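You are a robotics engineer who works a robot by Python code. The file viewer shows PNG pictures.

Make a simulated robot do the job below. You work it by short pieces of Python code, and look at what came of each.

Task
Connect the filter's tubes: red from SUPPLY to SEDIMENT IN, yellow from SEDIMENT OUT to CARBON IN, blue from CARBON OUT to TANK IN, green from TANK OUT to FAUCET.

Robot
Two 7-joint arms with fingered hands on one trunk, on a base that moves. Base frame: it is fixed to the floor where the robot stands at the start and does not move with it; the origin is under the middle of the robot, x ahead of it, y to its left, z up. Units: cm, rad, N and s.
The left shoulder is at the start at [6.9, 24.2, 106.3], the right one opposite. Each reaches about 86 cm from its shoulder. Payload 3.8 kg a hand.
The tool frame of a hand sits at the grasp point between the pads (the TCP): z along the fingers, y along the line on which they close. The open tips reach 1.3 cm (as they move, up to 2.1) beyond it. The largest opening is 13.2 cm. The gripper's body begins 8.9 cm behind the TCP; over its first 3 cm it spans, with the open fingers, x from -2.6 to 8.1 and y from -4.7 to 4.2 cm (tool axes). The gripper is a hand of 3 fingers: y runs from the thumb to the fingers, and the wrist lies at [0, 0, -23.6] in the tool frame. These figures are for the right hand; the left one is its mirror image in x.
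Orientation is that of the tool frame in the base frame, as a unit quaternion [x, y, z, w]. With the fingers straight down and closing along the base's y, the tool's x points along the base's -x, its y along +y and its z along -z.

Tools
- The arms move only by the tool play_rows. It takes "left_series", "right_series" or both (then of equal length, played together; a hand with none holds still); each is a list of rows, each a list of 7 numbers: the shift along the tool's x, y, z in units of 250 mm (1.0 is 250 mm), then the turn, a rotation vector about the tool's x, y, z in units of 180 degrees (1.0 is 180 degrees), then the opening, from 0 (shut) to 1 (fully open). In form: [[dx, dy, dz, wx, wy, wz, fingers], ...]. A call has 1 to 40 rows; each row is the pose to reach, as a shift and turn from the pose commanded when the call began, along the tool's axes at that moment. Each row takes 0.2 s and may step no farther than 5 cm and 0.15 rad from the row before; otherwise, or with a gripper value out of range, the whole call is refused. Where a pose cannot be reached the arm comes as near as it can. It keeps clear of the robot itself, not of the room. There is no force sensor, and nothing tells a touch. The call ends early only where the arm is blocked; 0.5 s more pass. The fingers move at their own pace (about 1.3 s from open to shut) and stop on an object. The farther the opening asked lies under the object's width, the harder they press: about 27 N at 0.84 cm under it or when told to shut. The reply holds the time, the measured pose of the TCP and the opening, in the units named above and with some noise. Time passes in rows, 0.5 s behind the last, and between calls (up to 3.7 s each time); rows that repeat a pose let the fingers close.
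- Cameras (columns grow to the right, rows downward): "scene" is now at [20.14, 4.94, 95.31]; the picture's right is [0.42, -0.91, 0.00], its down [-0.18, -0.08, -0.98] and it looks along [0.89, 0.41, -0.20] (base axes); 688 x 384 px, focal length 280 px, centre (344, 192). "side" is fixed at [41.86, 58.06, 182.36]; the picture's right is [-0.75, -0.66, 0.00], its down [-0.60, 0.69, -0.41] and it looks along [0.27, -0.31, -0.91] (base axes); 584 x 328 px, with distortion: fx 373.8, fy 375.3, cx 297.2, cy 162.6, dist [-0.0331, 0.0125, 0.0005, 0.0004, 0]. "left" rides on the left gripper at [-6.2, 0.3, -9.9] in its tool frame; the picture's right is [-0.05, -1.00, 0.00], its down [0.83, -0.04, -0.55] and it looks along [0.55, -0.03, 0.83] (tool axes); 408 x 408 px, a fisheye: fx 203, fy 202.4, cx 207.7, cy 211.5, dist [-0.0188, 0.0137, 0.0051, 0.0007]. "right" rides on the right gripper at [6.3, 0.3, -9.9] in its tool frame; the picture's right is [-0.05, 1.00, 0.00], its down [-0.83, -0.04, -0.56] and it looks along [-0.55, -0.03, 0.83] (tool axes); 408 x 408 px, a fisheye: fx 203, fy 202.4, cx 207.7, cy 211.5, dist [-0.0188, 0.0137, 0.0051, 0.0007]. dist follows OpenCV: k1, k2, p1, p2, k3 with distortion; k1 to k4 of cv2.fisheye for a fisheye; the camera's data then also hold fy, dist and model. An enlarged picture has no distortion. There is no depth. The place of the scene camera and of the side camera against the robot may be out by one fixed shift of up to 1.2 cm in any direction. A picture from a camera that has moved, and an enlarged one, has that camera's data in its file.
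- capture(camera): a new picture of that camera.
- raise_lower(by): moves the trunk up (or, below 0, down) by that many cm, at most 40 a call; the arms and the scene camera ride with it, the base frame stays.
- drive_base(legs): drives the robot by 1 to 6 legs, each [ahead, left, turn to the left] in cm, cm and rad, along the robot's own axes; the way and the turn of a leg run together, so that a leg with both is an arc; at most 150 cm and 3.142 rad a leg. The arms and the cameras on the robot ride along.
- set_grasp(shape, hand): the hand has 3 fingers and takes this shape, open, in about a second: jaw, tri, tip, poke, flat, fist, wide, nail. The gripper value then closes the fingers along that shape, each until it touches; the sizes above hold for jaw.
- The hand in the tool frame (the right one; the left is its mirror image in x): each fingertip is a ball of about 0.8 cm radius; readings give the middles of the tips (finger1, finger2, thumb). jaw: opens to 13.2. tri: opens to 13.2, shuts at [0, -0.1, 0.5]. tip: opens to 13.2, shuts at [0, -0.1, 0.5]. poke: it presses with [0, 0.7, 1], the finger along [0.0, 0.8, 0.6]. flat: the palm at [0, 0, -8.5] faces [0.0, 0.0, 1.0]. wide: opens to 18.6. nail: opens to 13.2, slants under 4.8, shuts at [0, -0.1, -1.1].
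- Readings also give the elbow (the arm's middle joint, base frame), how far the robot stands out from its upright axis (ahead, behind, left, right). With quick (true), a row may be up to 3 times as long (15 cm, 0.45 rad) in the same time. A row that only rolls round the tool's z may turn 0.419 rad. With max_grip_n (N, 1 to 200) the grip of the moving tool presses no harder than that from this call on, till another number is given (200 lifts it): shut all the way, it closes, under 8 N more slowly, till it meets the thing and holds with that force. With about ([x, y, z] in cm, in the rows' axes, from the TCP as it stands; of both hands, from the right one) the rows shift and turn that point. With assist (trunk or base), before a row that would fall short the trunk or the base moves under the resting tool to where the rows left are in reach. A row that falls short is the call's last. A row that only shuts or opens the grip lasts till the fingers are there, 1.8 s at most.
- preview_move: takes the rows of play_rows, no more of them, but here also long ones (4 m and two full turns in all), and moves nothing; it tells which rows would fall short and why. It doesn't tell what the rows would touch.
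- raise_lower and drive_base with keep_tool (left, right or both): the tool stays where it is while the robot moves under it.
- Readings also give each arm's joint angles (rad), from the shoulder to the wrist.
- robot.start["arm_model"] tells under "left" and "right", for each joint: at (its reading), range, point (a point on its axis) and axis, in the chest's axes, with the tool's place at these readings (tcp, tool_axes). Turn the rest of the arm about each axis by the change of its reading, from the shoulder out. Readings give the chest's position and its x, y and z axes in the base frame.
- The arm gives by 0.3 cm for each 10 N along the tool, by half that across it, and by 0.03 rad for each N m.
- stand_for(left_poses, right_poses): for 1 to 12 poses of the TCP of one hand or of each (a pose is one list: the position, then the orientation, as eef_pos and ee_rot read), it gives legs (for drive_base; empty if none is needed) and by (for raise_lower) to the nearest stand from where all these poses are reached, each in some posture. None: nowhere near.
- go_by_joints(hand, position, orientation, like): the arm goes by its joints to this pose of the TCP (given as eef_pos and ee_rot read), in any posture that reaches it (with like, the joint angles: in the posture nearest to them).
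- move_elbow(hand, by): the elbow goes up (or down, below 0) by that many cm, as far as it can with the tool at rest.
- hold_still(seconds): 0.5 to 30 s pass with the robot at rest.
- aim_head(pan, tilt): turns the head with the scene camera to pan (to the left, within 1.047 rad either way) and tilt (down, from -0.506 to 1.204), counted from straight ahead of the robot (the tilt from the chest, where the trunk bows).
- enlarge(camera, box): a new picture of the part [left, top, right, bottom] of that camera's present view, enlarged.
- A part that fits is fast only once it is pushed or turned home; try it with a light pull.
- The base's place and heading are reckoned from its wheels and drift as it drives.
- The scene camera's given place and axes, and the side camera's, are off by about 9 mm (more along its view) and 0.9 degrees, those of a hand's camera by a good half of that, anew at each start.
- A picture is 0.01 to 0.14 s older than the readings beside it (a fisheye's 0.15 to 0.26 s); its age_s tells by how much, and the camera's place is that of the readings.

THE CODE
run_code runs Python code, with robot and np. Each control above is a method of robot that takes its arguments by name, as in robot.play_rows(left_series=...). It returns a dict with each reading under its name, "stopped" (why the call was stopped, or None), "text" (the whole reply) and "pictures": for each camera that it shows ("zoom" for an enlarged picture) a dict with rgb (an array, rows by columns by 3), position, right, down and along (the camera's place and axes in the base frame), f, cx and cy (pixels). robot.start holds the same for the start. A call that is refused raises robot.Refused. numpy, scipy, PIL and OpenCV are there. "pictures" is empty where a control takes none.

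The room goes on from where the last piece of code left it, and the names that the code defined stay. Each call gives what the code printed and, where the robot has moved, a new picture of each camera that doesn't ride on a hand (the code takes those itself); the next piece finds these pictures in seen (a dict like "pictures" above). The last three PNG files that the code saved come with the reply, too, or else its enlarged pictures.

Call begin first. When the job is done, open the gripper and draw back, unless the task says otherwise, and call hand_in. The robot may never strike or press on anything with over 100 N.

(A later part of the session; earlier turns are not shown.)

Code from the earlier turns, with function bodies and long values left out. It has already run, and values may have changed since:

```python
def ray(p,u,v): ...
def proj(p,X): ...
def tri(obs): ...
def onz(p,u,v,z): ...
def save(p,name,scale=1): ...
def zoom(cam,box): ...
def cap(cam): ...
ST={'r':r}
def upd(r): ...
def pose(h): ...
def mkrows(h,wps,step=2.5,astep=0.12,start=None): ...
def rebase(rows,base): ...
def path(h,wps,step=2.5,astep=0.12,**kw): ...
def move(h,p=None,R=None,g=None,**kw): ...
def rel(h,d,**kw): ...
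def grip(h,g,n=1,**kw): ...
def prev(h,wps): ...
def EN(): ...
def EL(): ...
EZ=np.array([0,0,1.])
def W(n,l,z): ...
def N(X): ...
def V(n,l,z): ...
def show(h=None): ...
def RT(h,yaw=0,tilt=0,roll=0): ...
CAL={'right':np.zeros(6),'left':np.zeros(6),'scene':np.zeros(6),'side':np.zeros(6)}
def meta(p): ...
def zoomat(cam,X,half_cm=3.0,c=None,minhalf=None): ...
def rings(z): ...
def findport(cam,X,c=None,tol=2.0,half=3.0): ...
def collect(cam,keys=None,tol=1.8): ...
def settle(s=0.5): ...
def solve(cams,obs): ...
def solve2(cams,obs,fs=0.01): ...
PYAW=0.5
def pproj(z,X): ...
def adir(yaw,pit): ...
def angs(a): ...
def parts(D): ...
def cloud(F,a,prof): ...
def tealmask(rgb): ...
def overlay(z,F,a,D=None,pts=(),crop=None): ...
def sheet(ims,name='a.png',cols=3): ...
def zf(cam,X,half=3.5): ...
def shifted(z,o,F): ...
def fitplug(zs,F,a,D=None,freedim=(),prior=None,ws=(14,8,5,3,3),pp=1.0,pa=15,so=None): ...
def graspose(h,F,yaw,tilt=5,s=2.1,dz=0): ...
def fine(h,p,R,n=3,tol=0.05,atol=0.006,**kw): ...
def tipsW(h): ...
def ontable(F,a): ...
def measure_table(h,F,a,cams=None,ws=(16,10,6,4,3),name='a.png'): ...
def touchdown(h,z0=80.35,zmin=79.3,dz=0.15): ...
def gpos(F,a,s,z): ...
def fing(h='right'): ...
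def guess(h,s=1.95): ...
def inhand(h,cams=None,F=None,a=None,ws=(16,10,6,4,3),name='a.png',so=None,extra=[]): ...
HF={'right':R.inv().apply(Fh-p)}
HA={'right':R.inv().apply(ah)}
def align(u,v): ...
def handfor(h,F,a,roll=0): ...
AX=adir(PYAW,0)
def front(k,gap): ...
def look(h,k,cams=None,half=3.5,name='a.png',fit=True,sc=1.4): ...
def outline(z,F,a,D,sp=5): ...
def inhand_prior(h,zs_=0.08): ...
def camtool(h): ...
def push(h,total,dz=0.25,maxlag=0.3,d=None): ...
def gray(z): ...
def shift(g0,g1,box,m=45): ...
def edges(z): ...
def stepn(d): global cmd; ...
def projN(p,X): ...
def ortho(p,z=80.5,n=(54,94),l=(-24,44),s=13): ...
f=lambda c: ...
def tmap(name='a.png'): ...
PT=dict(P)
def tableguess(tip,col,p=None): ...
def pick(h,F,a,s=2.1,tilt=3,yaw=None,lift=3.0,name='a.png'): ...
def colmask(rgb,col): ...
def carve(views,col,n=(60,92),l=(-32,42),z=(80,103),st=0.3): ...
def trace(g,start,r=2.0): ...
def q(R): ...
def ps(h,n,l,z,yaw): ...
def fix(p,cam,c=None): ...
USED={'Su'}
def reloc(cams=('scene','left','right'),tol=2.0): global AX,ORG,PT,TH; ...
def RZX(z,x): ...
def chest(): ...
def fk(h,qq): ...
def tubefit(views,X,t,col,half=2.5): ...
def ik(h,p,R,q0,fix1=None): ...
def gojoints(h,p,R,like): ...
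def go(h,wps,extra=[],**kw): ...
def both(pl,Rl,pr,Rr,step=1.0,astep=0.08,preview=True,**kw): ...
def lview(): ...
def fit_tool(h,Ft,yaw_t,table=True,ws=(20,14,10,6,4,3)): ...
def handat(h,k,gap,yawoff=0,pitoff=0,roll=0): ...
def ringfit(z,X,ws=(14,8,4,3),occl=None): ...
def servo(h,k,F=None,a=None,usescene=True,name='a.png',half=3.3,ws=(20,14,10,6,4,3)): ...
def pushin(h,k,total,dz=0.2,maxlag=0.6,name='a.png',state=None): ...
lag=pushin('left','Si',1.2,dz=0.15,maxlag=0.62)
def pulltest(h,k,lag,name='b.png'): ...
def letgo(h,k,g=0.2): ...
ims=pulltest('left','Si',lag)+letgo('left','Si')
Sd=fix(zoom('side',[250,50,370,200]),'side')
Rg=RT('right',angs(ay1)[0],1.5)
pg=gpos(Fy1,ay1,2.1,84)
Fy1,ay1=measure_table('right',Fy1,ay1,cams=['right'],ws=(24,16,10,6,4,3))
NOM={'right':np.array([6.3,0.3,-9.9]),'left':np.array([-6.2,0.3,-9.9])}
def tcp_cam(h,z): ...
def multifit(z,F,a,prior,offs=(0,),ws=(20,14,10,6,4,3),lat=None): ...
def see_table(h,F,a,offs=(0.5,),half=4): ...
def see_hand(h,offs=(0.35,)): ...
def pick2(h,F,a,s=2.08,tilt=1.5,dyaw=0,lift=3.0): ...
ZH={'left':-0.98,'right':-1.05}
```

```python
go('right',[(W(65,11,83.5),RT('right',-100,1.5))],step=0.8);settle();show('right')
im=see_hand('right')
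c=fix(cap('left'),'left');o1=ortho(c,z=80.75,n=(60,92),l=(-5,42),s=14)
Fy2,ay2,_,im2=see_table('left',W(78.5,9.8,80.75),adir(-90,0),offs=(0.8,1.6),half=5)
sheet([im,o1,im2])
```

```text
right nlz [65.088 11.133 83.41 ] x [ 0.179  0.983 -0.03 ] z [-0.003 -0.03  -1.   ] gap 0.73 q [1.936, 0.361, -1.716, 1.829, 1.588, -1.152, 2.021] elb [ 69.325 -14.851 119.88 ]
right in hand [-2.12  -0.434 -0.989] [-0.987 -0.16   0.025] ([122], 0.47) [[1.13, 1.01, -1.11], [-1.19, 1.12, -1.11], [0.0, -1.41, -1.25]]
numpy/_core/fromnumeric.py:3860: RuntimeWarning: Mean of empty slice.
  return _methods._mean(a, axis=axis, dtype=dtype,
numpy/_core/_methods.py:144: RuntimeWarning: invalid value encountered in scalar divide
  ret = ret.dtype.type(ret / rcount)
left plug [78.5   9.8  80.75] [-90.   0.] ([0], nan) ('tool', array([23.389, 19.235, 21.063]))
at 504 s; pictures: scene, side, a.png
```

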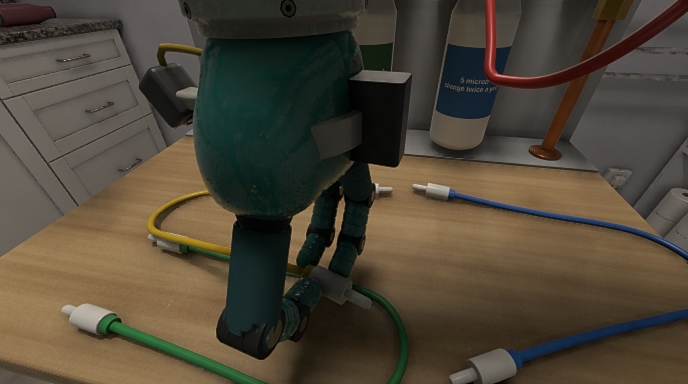

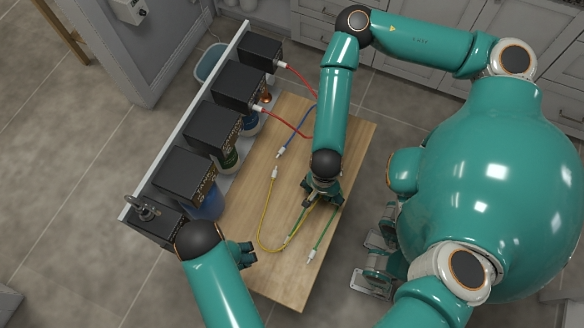

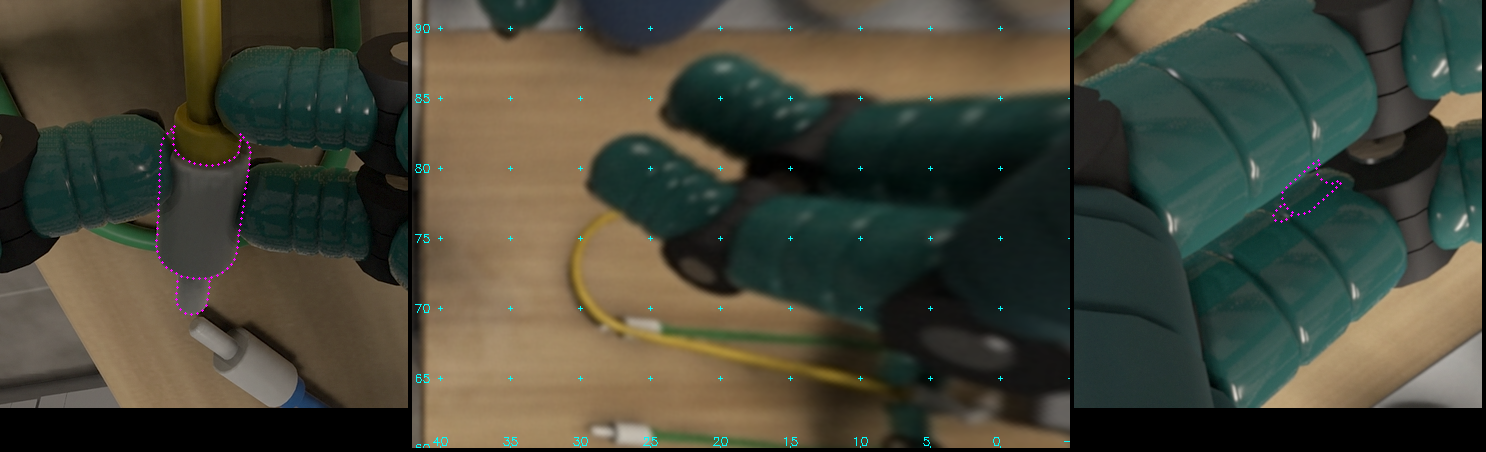

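```python
Fy2,ay2,_,im2=see_table('side',W(80.6,8.3,80.75),adir(-80,0),offs=(0.7,1.4))
Rg=RT('left',angs(ay2)[0],1.5);pg=gpos(Fy2,ay2,2.1,84)
go('left',[(W(79,26,92),Rg,0.19),(W(80,17,86),Rg),(pg,Rg)],extra=[(pg-4.4*EZ,Rg)],step=1.5);settle();show()
Fy2,ay2,_,im3=see_table('left',Fy2,ay2)
sheet([im2,im3])
```

```text
side plug [80.447  8.463 80.748] [-78.3  -2. ] ([59], 0.51) 
left nlz [80.092 10.524 84.11 ] x [ 0.204 -0.979  0.029] z [ 0.004 -0.029 -1.   ] gap 2.46 q [1.824, 0.742, -1.71, 1.658, 1.66, -1.127, -1.667] elb [ 68.993  36.359 119.73 ]
right nlz [65.088 11.133 83.4  ] x [ 0.176  0.984 -0.028] z [-0.004 -0.028 -1.   ] gap 0.73 q [1.937, 0.363, -1.714, 1.831, 1.588, -1.154, 2.023] elb [ 69.803 -14.903 119.69 ]
left plug [80.361  8.239 80.81 ] [-78.8  -0.7] ([129], 0.38) ('tool', array([ 2.11 , -0.2  ,  3.444]))
at 510 s; pictures: scene, side, a.png
```

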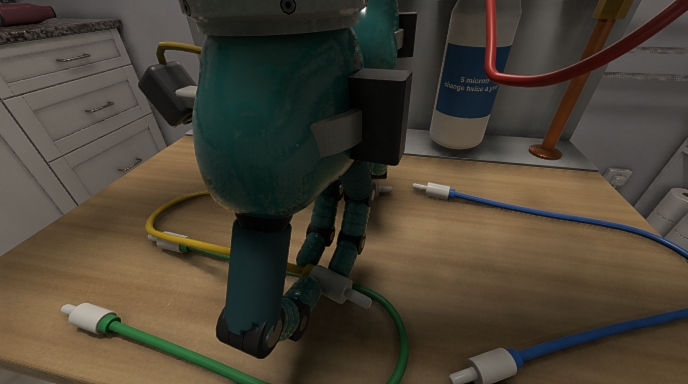

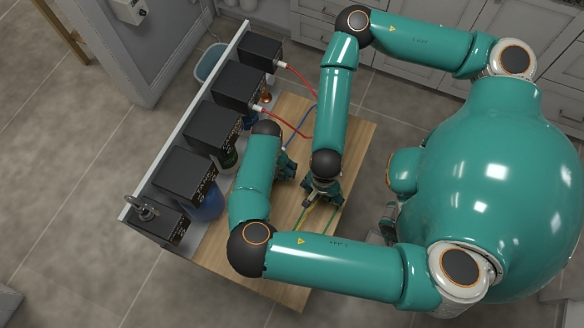

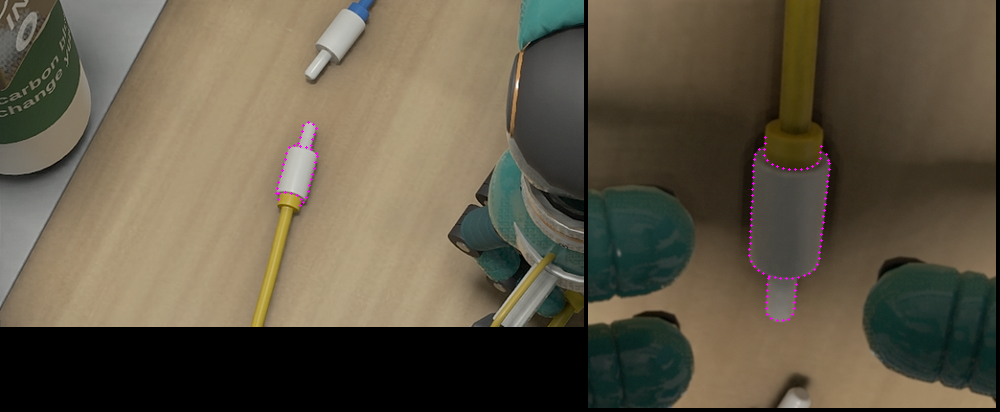

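```python
pick2('left',Fy2,ay2,dyaw=-3)
```

```text
left plug [80.352  8.238 80.8  ] [-78.8  -0.7] ([129], 0.22) ('tool', array([ 2.109, -0.192,  3.454]))
left plug [80.295  8.451 80.815] [-78.4  -1. ] ([118], 0.38) ('tool', array([ 2.054, -0.04 , -0.339]))
touch [80.4  80.2  80.18 79.91 79.84 79.83 79.78] 0.28
left in hand [ 2.135 -0.15  -1.093] [ 0.995 -0.094  0.016] ([123], 0.46) [[-1.22, 1.1, -1.19], [1.2, 1.11, -1.16], [0.01, -1.42, -1.29]]
left in hand [ 2.255 -0.176 -0.998] [ 0.995 -0.095 -0.001] ([123], 0.41) [[-1.22, 1.1, -1.19], [1.2, 1.11, -1.16], [0.01, -1.42, -1.29]]
at 522 s; pictures: scene, side, a.png
```

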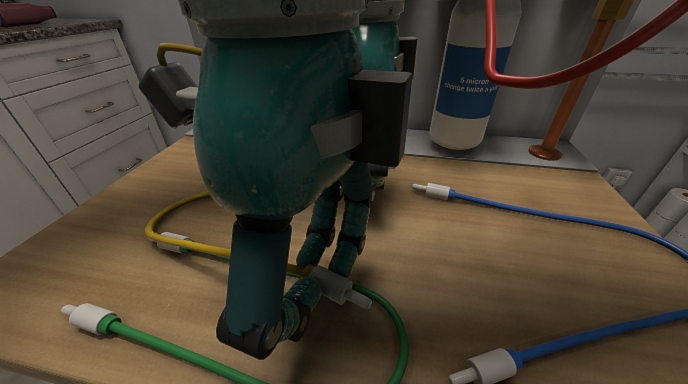

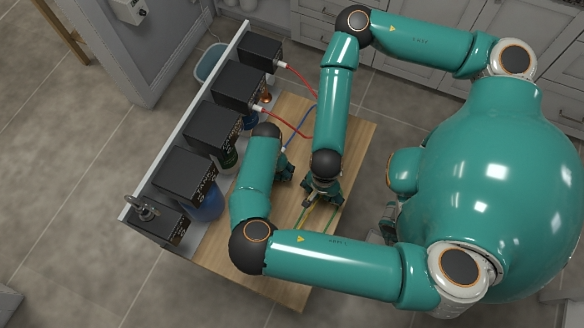

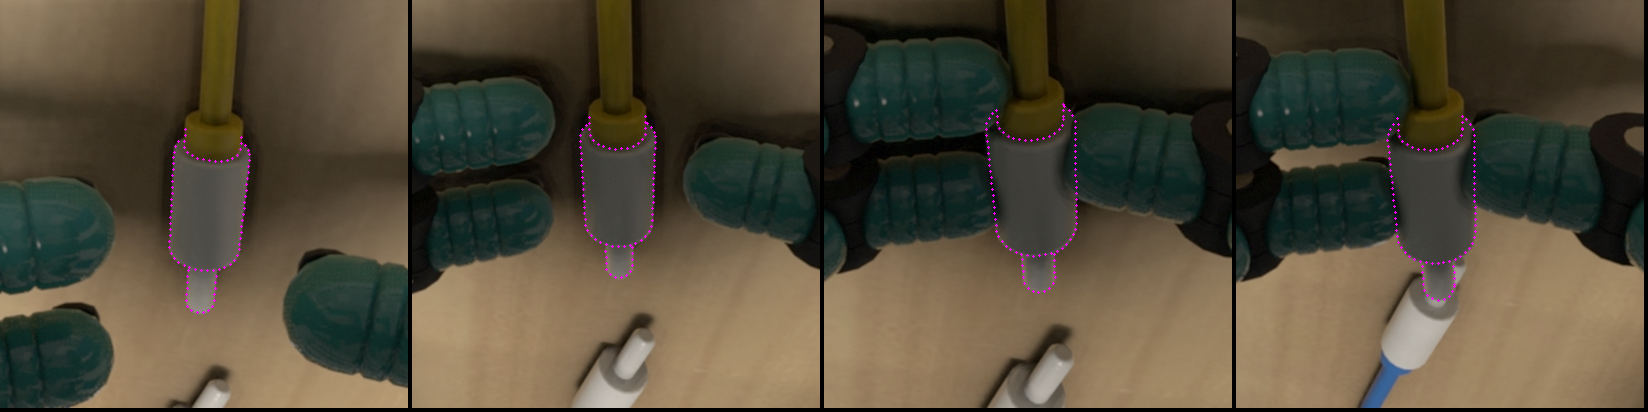

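```python
both(W(79.5,16,92),RT('left',-75,0),W(66,9,92),RT('right',-85,0),step=1.2)
both(W(79.5,19,103),RT('left',-55,0),W(68,7,103),RT('right',-62,0),step=1.2)
both(W(80,17,104),RT('left',-20,0),W(75,0,105),RT('right',-22,0),step=1.2);settle(1.0)
upd(robot.aim_head(pan=0.0,tilt=0.3));settle();show()
sheet([see_hand('left'),see_hand('right'),cap('left')['rgb'],cap('right')['rgb']],cols=4)
```

```text
left nlz [ 79.932  16.937 103.88 ] x [ 0.939 -0.343  0.002] z [-0.    -0.006 -1.   ] gap 0.87 q [2.164, 1.023, -1.676, 1.73, 1.997, -1.398, -0.848] elb [ 63.701  41.641 131.44 ]
right nlz [ 75.064  -0.064 104.99 ] x [-0.926  0.377 -0.004] z [ 0.003 -0.003 -1.   ] gap 0.73 q [2.025, 0.845, -1.347, 1.794, 1.888, -1.569, 0.201] elb [ 66.436 -28.66  127.8  ]
left in hand [ 2.141 -0.215 -1.134] [ 0.995 -0.104  0.001] ([115], 0.44) [[-1.23, 1.12, -1.18], [1.2, 1.11, -1.16], [0.01, -1.42, -1.29]]
right in hand [-2.145 -0.463 -1.044] [-0.985 -0.171  0.017] ([121], 0.41) [[1.13, 1.01, -1.11], [-1.19, 1.12, -1.11], [0.0, -1.41, -1.25]]
at 532 s; pictures: scene, side, a.png
```

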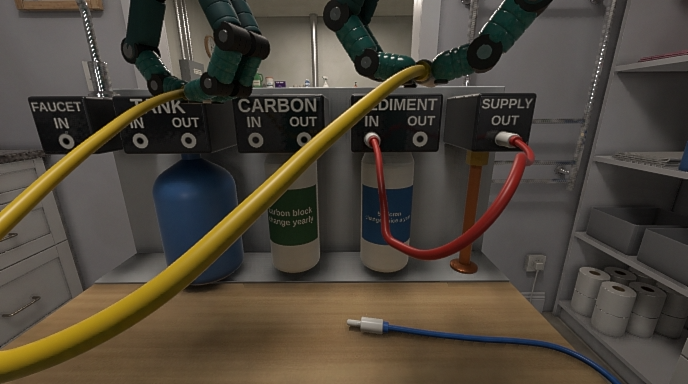

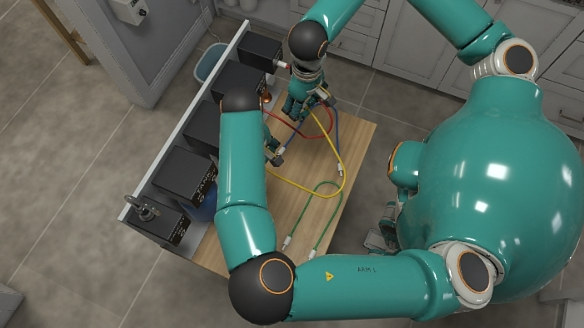

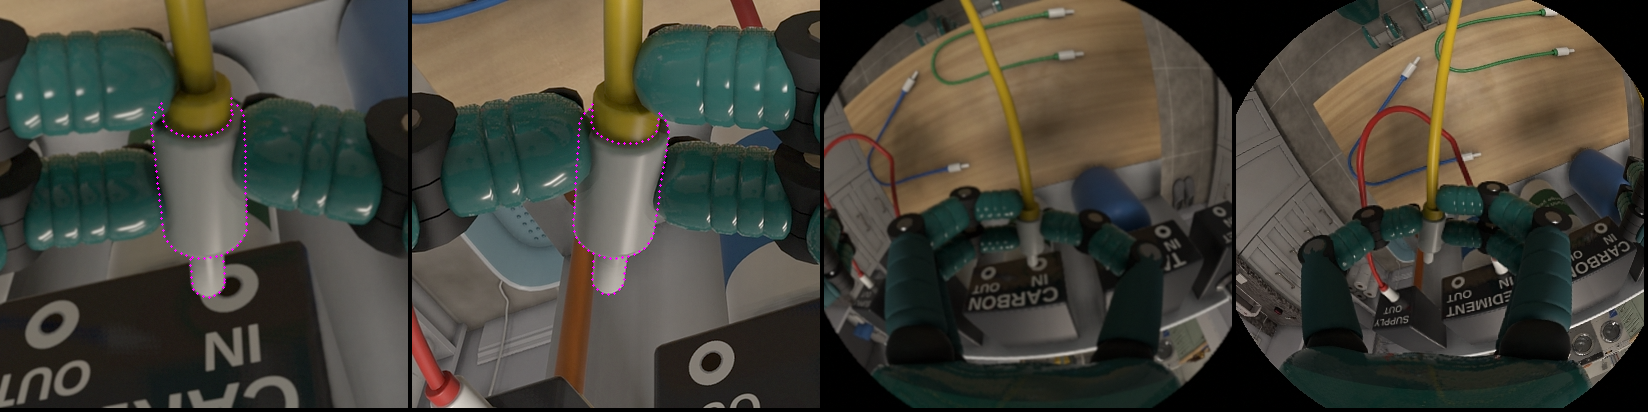

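```python
pr,Rr=handat('right','So',1.5,yawoff=-2,roll=20);pl,Rl=handat('left','Ci',3.5,yawoff=0)
both(pl+V(0,1,2),Rl,pr+V(-1.5,0,3),Rr,step=1.0,astep=0.07)
both(pl+V(0,1,0),Rl,pr,Rr,step=0.7);settle(1.0);show()
upd(robot.aim_head(pan=-0.1,tilt=0.2));settle()
off,a_=servo('right','So')
```

```text
left nlz [81.333 16.043 99.69 ] x [ 0.995 -0.096 -0.004] z [-0.004  0.003 -1.   ] gap 0.87 q [2.1, 0.944, -1.73, 1.676, 1.953, -1.316, -0.602] elb [ 65.028  40.204 129.89 ]
right nlz [83.395 -3.411 99.71 ] x [-0.989 -0.127 -0.071] z [ 0.023  0.344 -0.939] gap 0.73 q [1.688, 0.99, -1.206, 1.655, 1.82, -1.307, -0.695] elb [ 65.443 -35.44  120.37 ]
fit ([127], 0.4, [-0.0, -0.0]) tool F [-2.237 -0.416 -1.146] a [-0.985 -0.174  0.015] | ring shift [ 0.13  0.07 -0.16] 40 | tip-port [-1.67 -0.14  0.41] yaw,pitch [-1.8 -0.2]
at 539 s; pictures: scene, side, a.png
```

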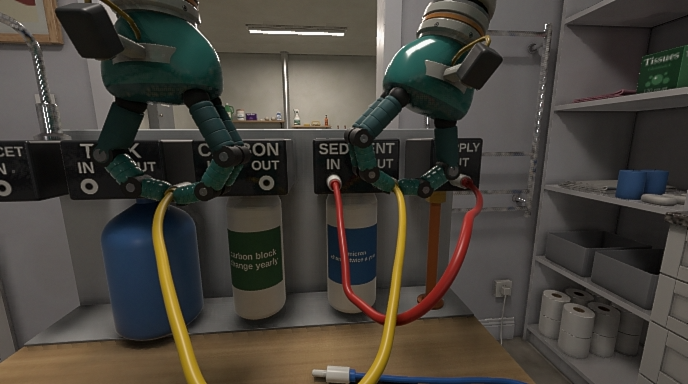

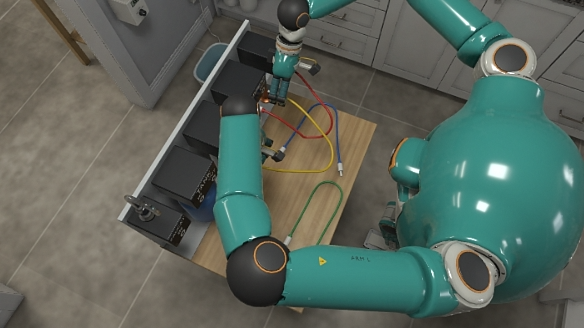

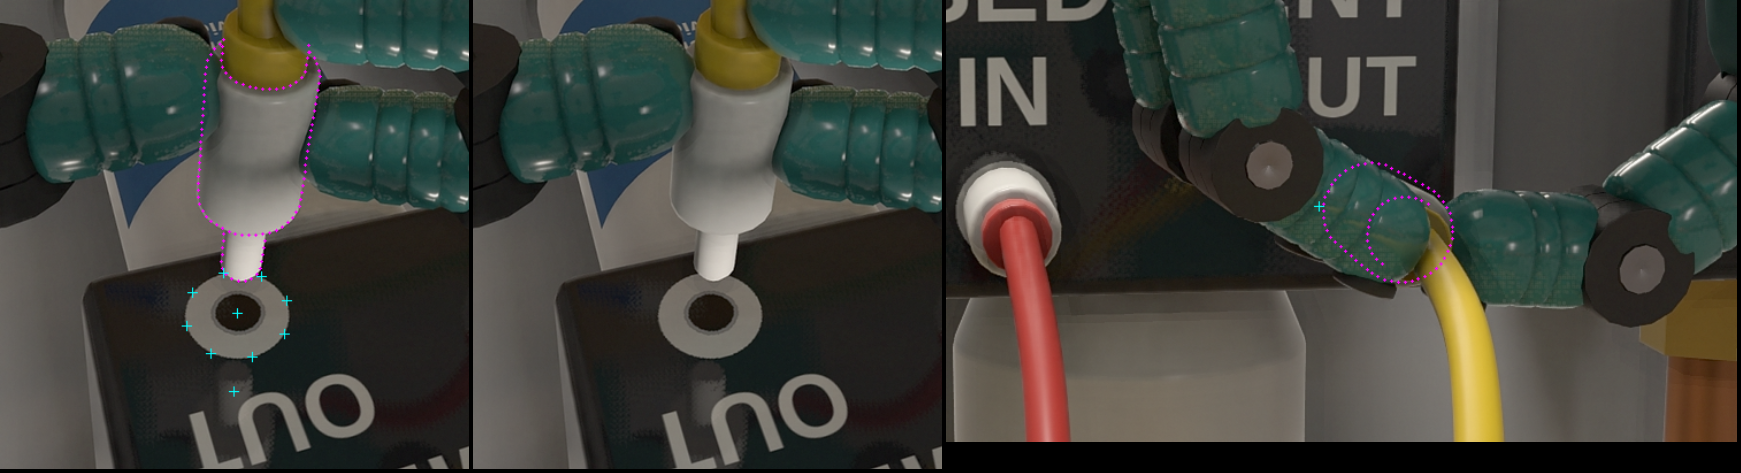

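```python
rel('right',V(1.03,0.08,-0.22),step=0.5);settle()
off,a_=servo('right','So',half=2.4,usescene=False)
```

```text
fit ([165], 0.46, [-0.0, -0.0]) tool F [-2.215 -0.578 -0.896] a [-0.984 -0.177  0.015] | ring shift [ 0.28  0.06 -0.4 ] 39 | tip-port [-0.57  0.12  0.33] yaw,pitch [-2.  -0.2]
at 541 s; pictures: scene, side, a.png
```

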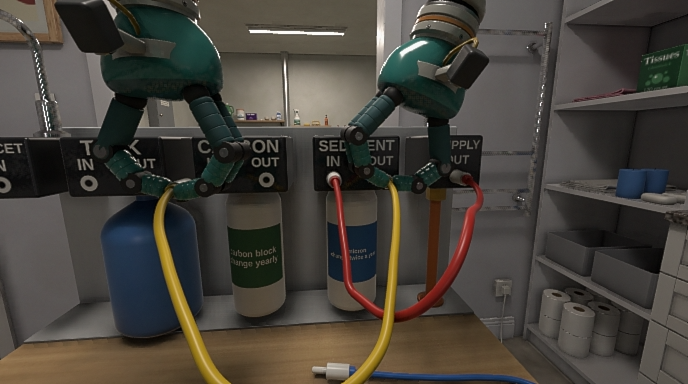

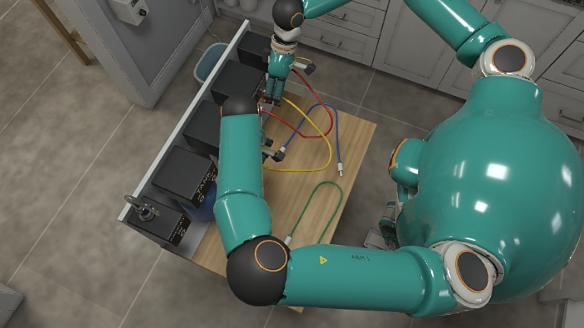

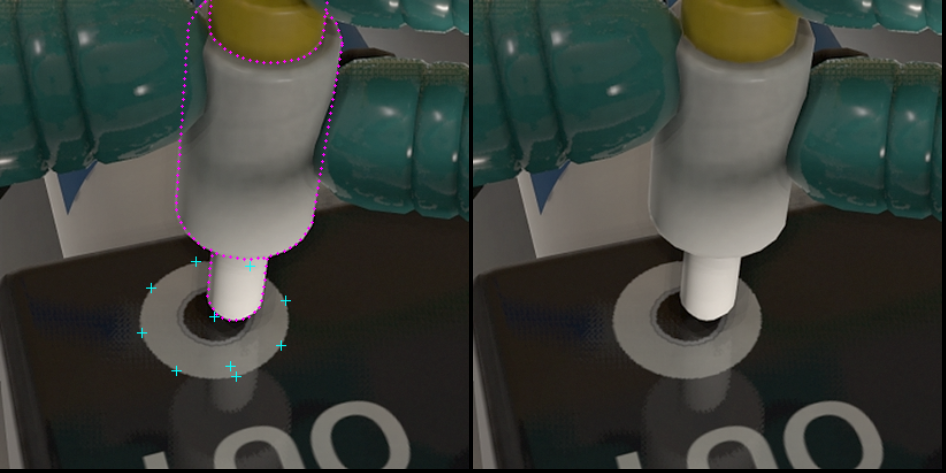

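```python
RR=0.88
R=pose('right')[1];e_y=R.apply([0,1,0]);e_y-=AX*(e_y@AX);e_z=R.apply([0,0,1]);e_z-=AX*(e_z@AX)
rel('right',-0.23*e_y+0.05*e_z);settle()
off,a_=servo('right','So',half=2.4,usescene=False)
```

```text
fit ([169], 0.44, [-0.0, -0.0]) tool F [-2.063 -0.383 -1.024] a [-0.984 -0.177  0.014] | ring shift [-0.04  0.13 -0.17] 40 | tip-port [-0.47 -0.09  0.05] yaw,pitch [-2.  -0.2]
at 542 s; pictures: scene, side, a.png
```

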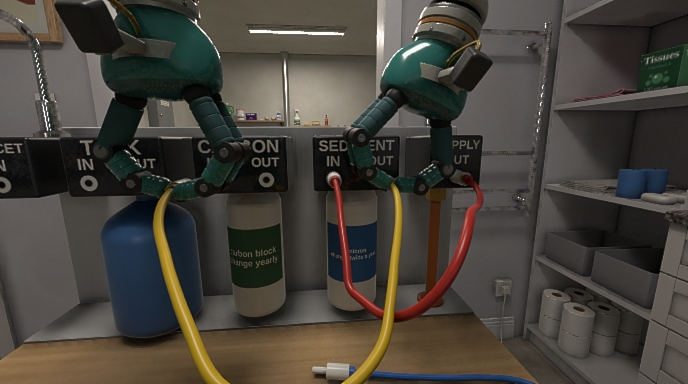

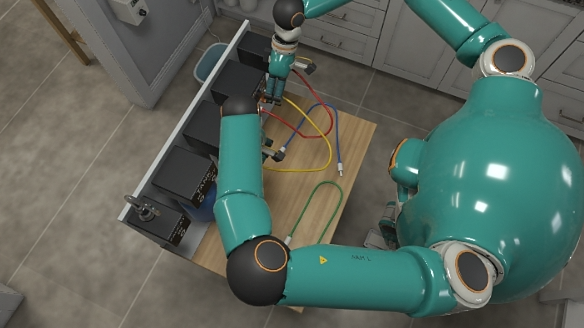

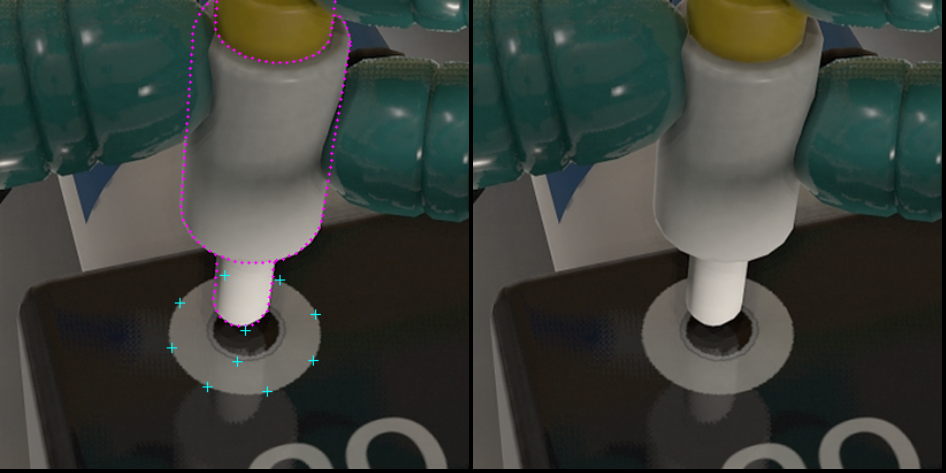

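```python
rel('right',0.05*e_y+0.2*AX)
lag=pushin('right','So',2.4,maxlag=0.68)
```

```text
cmd 0.20 moved [ 0.25 -0.02 -0.12] lag -0.05 0.73
cmd 0.40 moved [0.37 0.   0.01] lag 0.03 0.73
cmd 0.60 moved [ 0.45 -0.01 -0.04] lag 0.15 0.72
cmd 0.80 moved [ 0.53 -0.09 -0.08] lag 0.27 0.67
cmd 1.00 moved [ 0.77 -0.18 -0.14] lag 0.23 0.67
cmd 1.20 moved [ 1.   -0.06 -0.06] lag 0.20 0.67
cmd 1.40 moved [ 1.06 -0.05 -0.08] lag 0.34 0.67
cmd 1.60 moved [ 1.14 -0.01 -0.01] lag 0.46 0.67
cmd 1.80 moved [ 1.26 -0.11 -0.06] lag 0.54 0.68
cmd 2.00 moved [ 1.29 -0.11 -0.08] lag 0.71 0.68
at 547 s; pictures: scene, side, a.png
```

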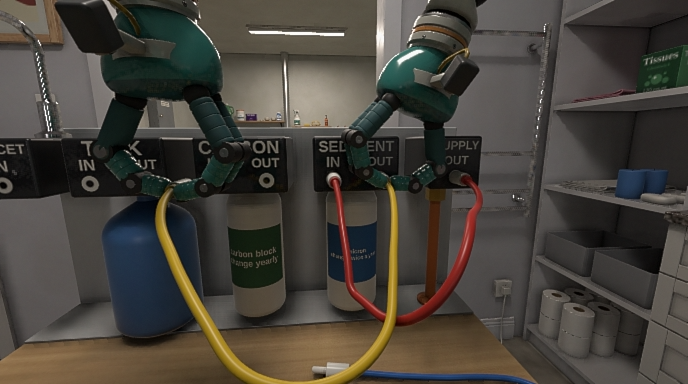

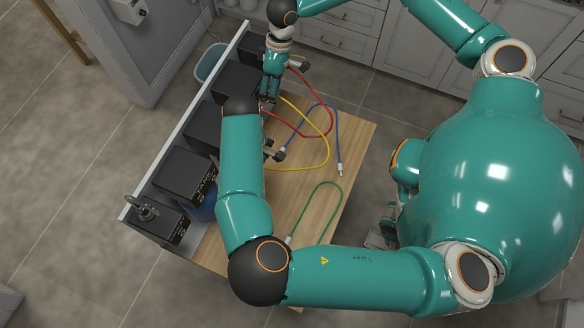

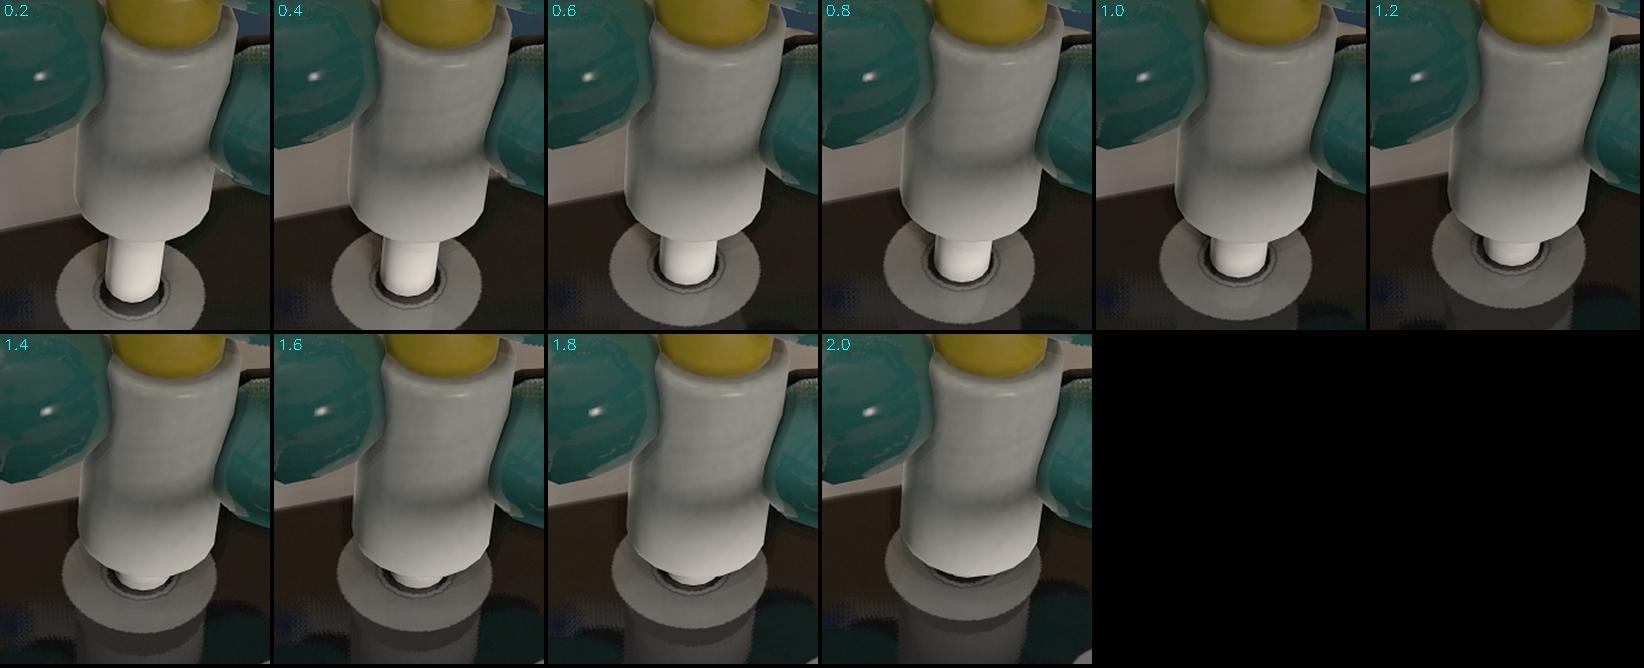

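```python
rel('right',-0.5*AX);settle();show('right');fing()
print(N(pose('right')[0])-N(PT['So']))
sheet([overlay(zf('right',PT['So']+V(-1.5,-5,1.5),4.5),None,None),overlay(zf('right',PT['So']+V(-1.5,3.5,2),4.5),None,None),overlay(zf('right',PT['So']-AX,2.2),None,None),overlay(zf('scene',PT['So']+V(-2,-2,2),5),None,None),overlay(zf('left',PT['So']+V(-1.5,0,1),4),None,None)],cols=3)
```

```text
right nlz [86.001 -3.427 99.41 ] x [-0.989 -0.131 -0.073] z [ 0.024  0.342 -0.939] gap 0.68 q [1.716, 0.948, -1.225, 1.538, 1.836, -1.319, -0.77] elb [ 65.878 -34.057 120.08 ]
[[1.13, 1.01, -1.11], [-1.19, 1.12, -1.11], [0.06, -1.31, -1.29]] 0.68
[-2.696  0.466 -1.137]
at 549 s; pictures: scene, side, a.png
```

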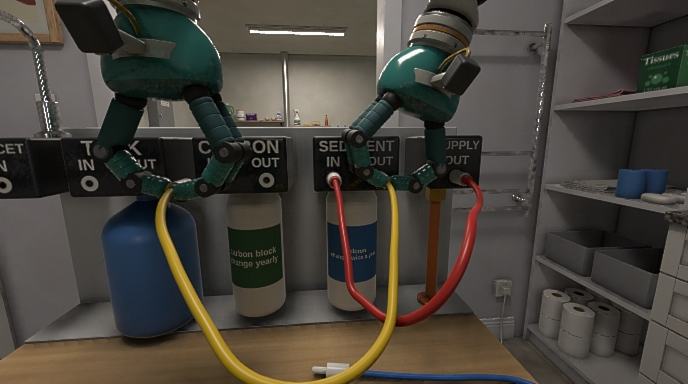

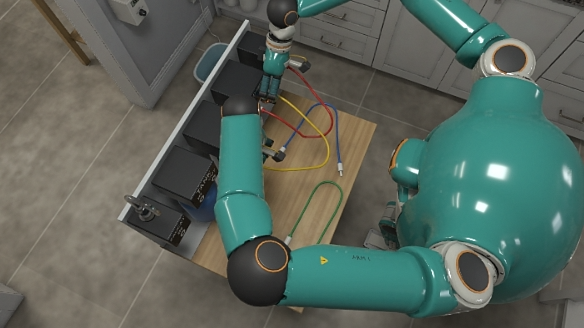

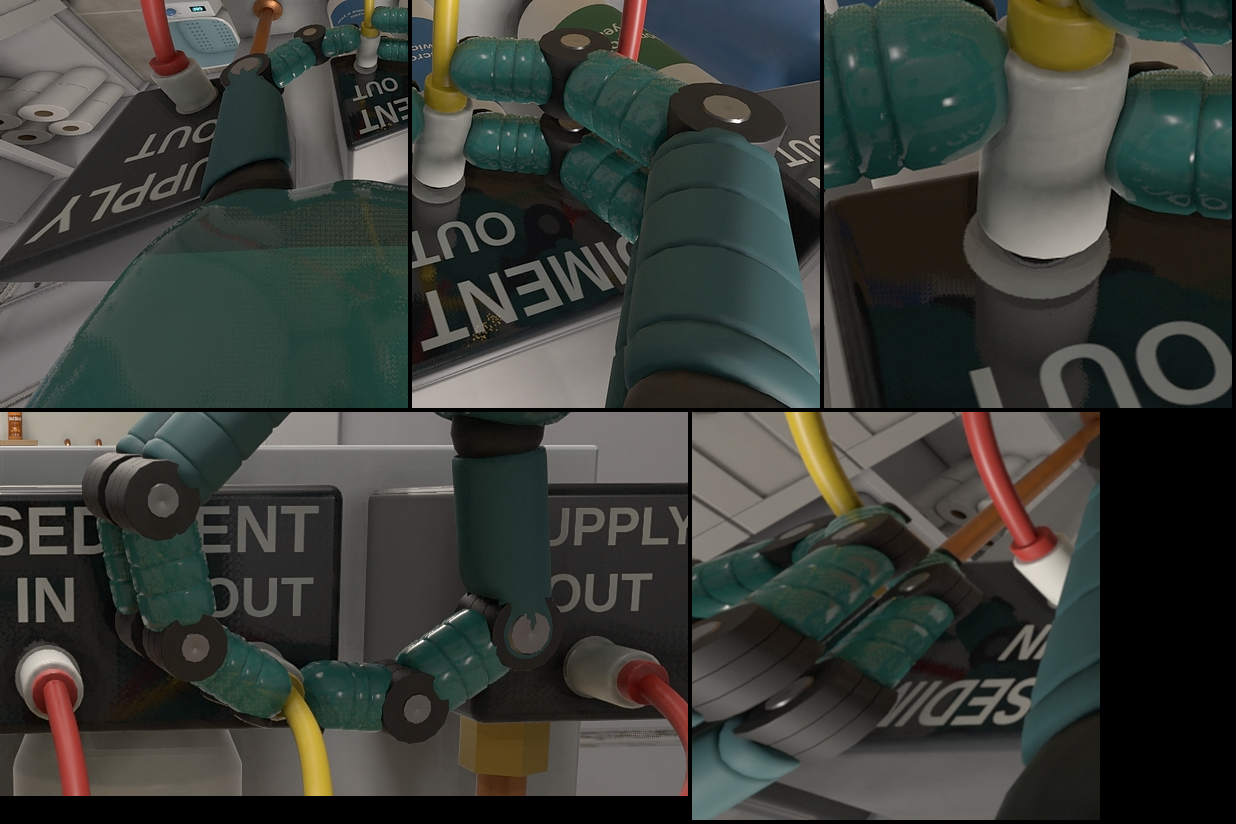

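```python
def regrip(h,back=0.0,R=None):
    grip(h,0.135,n=3)
    if back or R is not None:
        p,R0=pose(h);c=p+R0.apply([0,0,-1.1]);R=R0 if R is None else R
        move(h,c-back*AX-R.apply([0,0,-1.1]),R,step=0.3,astep=0.04)
    grip(h,0.0,max_grip_n=8);settle(1.0);grip(h,0.0,n=4,max_grip_n=27);settle();fing(h)
regrip('right',0.0,RT('right',PYAW+3,2,20))
lag=pushin('right','So',1.2,dz=0.15,maxlag=0.68)
```

```text
[[1.26, 1.11, -1.2], [-1.23, 1.19, -1.08], [0.07, -1.43, -1.28]] 0.94
cmd 0.15 moved [ 0.01  0.01 -0.01] lag 0.14 0.88
cmd 0.30 moved [0.03 0.02 0.  ] lag 0.27 0.83
cmd 0.45 moved [0.05 0.02 0.03] lag 0.40 0.84
cmd 0.60 moved [ 0.16 -0.03  0.08] lag 0.44 0.84
cmd 0.75 moved [ 0.21  0.04 -0.03] lag 0.54 0.84
cmd 0.90 moved [ 0.43 -0.03  0.  ] lag 0.47 0.84
cmd 1.05 moved [0.62 0.02 0.04] lag 0.43 0.84
cmd 1.20 moved [0.63 0.02 0.04] lag 0.57 0.84
at 558 s; pictures: scene, side, a.png
```

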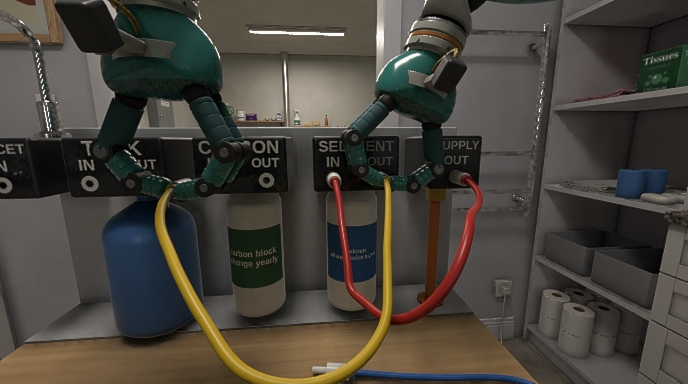

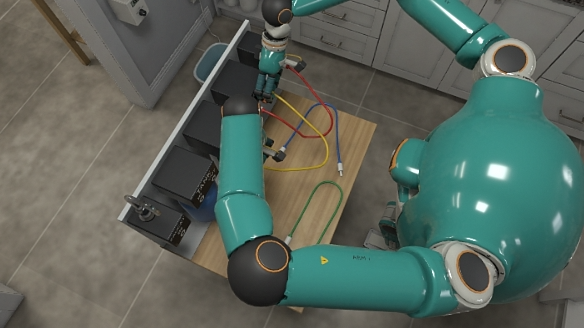

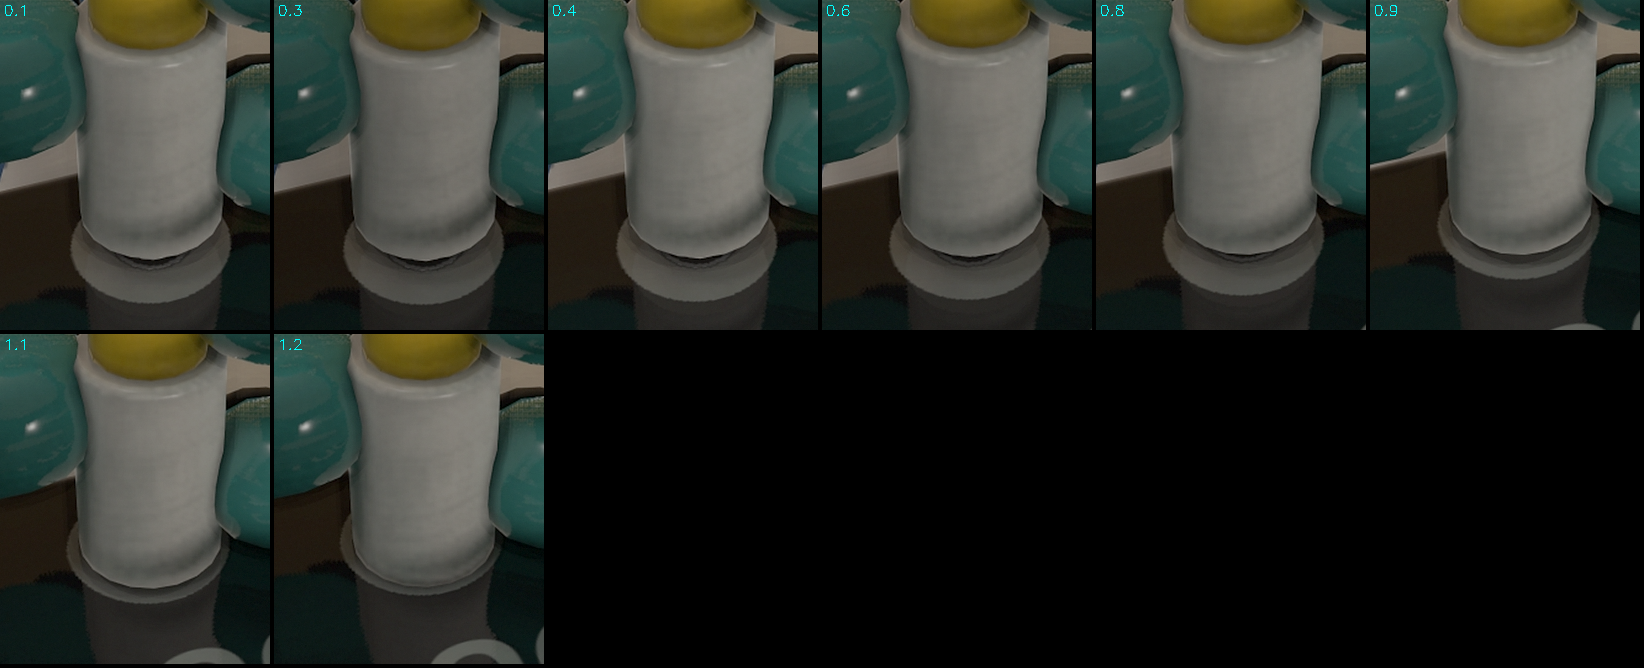

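```python
ims=pulltest('right','So',lag)+letgo('right','So',g=0.17)
sheet(ims,'b.png',cols=4)
go('right',[(W(74,-20,109),RT('right',10,0))])
im=see_hand('left')
pl,Rl=handat('left','Ci',1.5,yawoff=0);go('left',[(pl,Rl)],step=0.6);settle()
upd(robot.aim_head(pan=0.2,tilt=0.2));settle()
off,a_=servo('left','Ci')
```

```text
pull 0.17 moved 0.03
pull 0.34 moved 0.16
pull 0.51 moved 0.20
left in hand [ 2.166 -0.228 -1.122] [ 0.994 -0.108 -0.003] ([105], 0.46) [[-1.23, 1.12, -1.18], [1.2, 1.11, -1.16], [0.02, -1.25, -1.3]]
fit ([117], 0.48, [-0.0, 0.0]) tool F [ 1.835 -0.073 -0.952] a [ 0.994 -0.106 -0.013] | ring shift [-0.02 -0.03 -0.16] 45 | tip-port [-1.68  0.03  0.2 ] yaw,pitch [0.7 0.7]
at 572 s; pictures: scene, side, b.png, a.png
```

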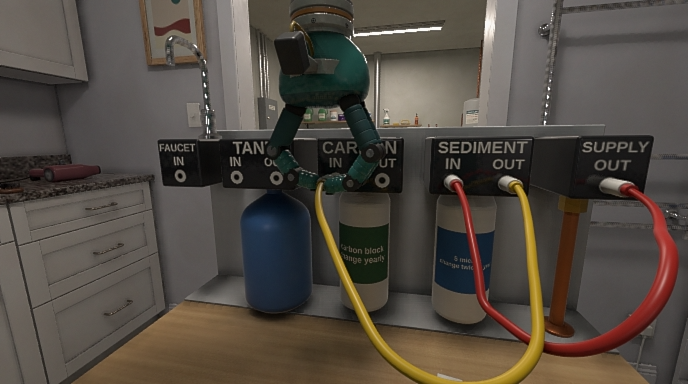

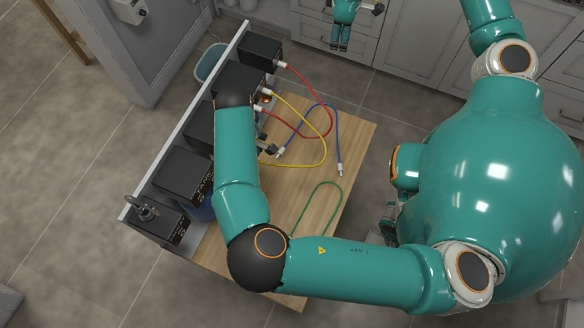

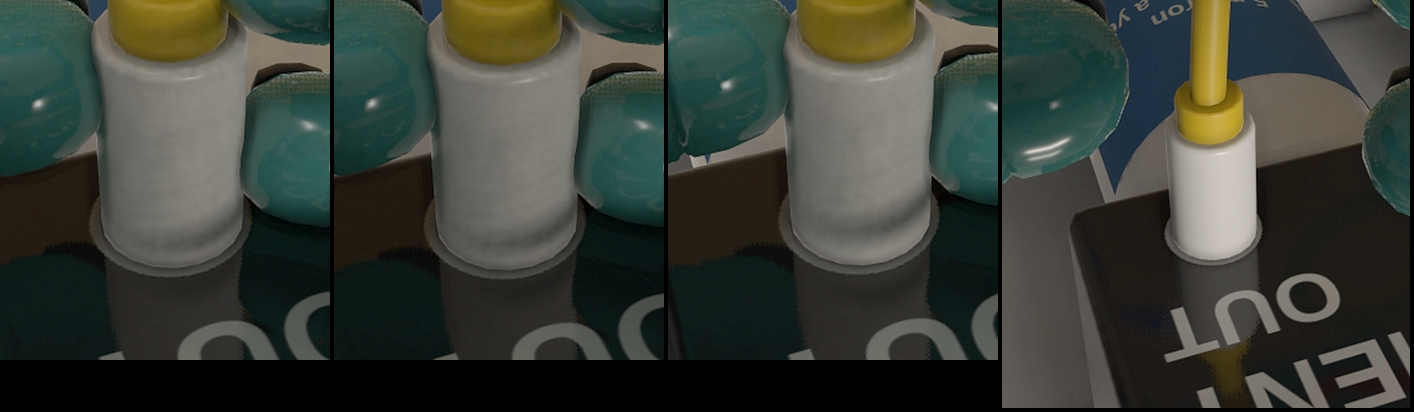

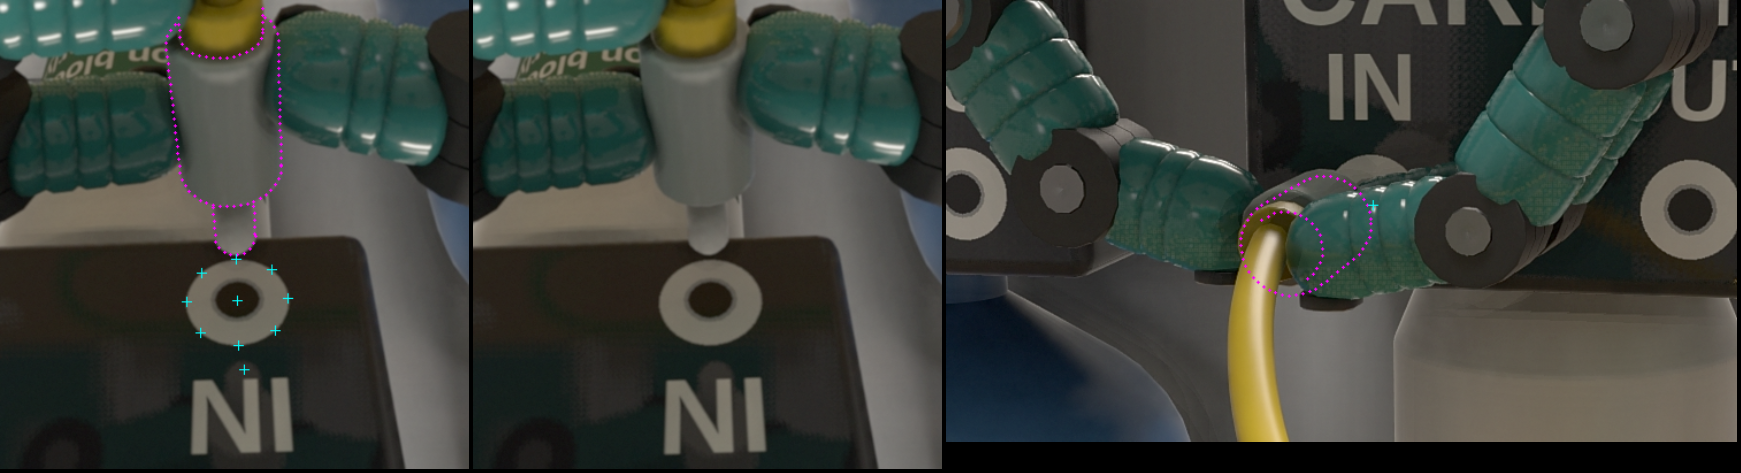

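```python
rel('left',V(1.23,-0.03,-0.22),step=0.5);settle()
off,a_=servo('left','Ci',half=2.4,usescene=False)
```

```text
fit ([165], 0.53, [0.0, 0.0]) tool F [ 1.845  0.015 -1.073] a [ 0.994 -0.106 -0.005] | ring shift [-0.   -0.06 -0.14] 40 | tip-port [-0.56 -0.05  0.09] yaw,pitch [0.7 0.3]
at 574 s; pictures: scene, side, a.png
```

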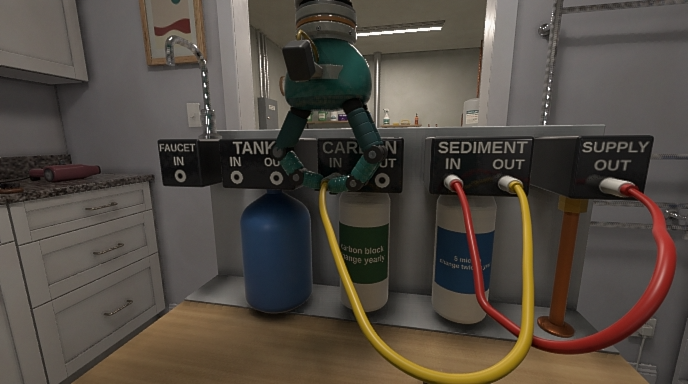

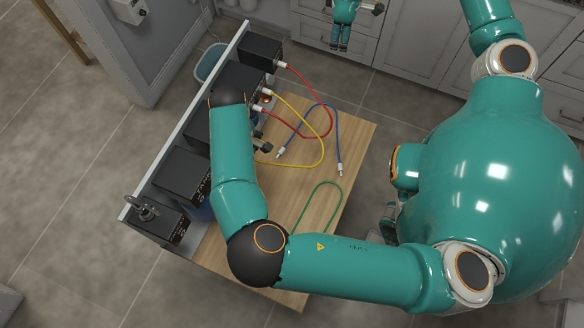

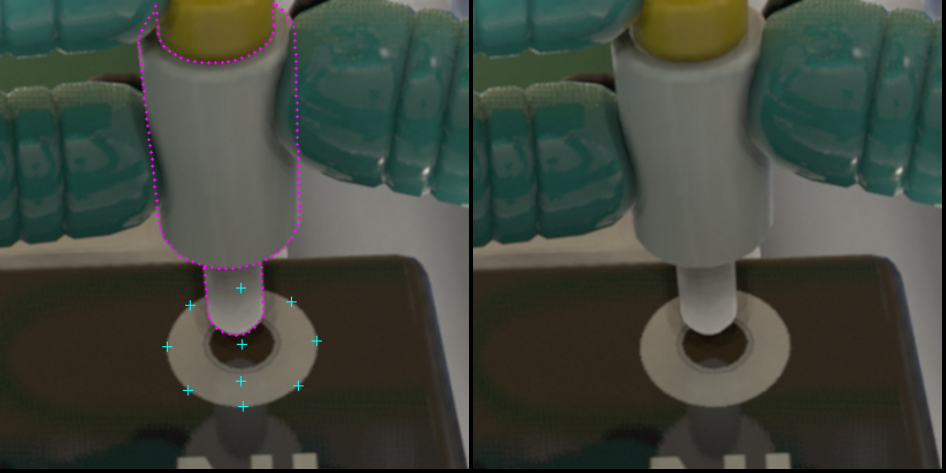

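```python
rel('left',V(0.3,0.05,-0.08))
lag=pushin('left','Ci',2.4,maxlag=0.62)
```

```text
cmd 0.20 moved [ 0.27  0.07 -0.26] lag -0.08 0.87
cmd 0.40 moved [ 0.6   0.   -0.26] lag -0.20 0.87
cmd 0.60 moved [ 0.56 -0.05 -0.13] lag 0.04 0.87
cmd 0.80 moved [ 0.69 -0.02 -0.32] lag 0.11 0.87
cmd 1.00 moved [ 0.71  0.09 -0.17] lag 0.28 0.87
cmd 1.20 moved [ 0.96 -0.07 -0.13] lag 0.25 0.87
cmd 1.40 moved [ 1.16 -0.02 -0.15] lag 0.24 0.87
cmd 1.60 moved [ 1.23  0.02 -0.16] lag 0.37 0.87
cmd 1.80 moved [ 1.42  0.05 -0.19] lag 0.38 0.87
cmd 2.00 moved [ 1.41 -0.06 -0.21] lag 0.59 0.87
cmd 2.20 moved [ 1.6  -0.02 -0.17] lag 0.60 0.87
cmd 2.40 moved [ 1.81  0.   -0.14] lag 0.59 0.87
at 580 s; pictures: scene, side, a.png
```

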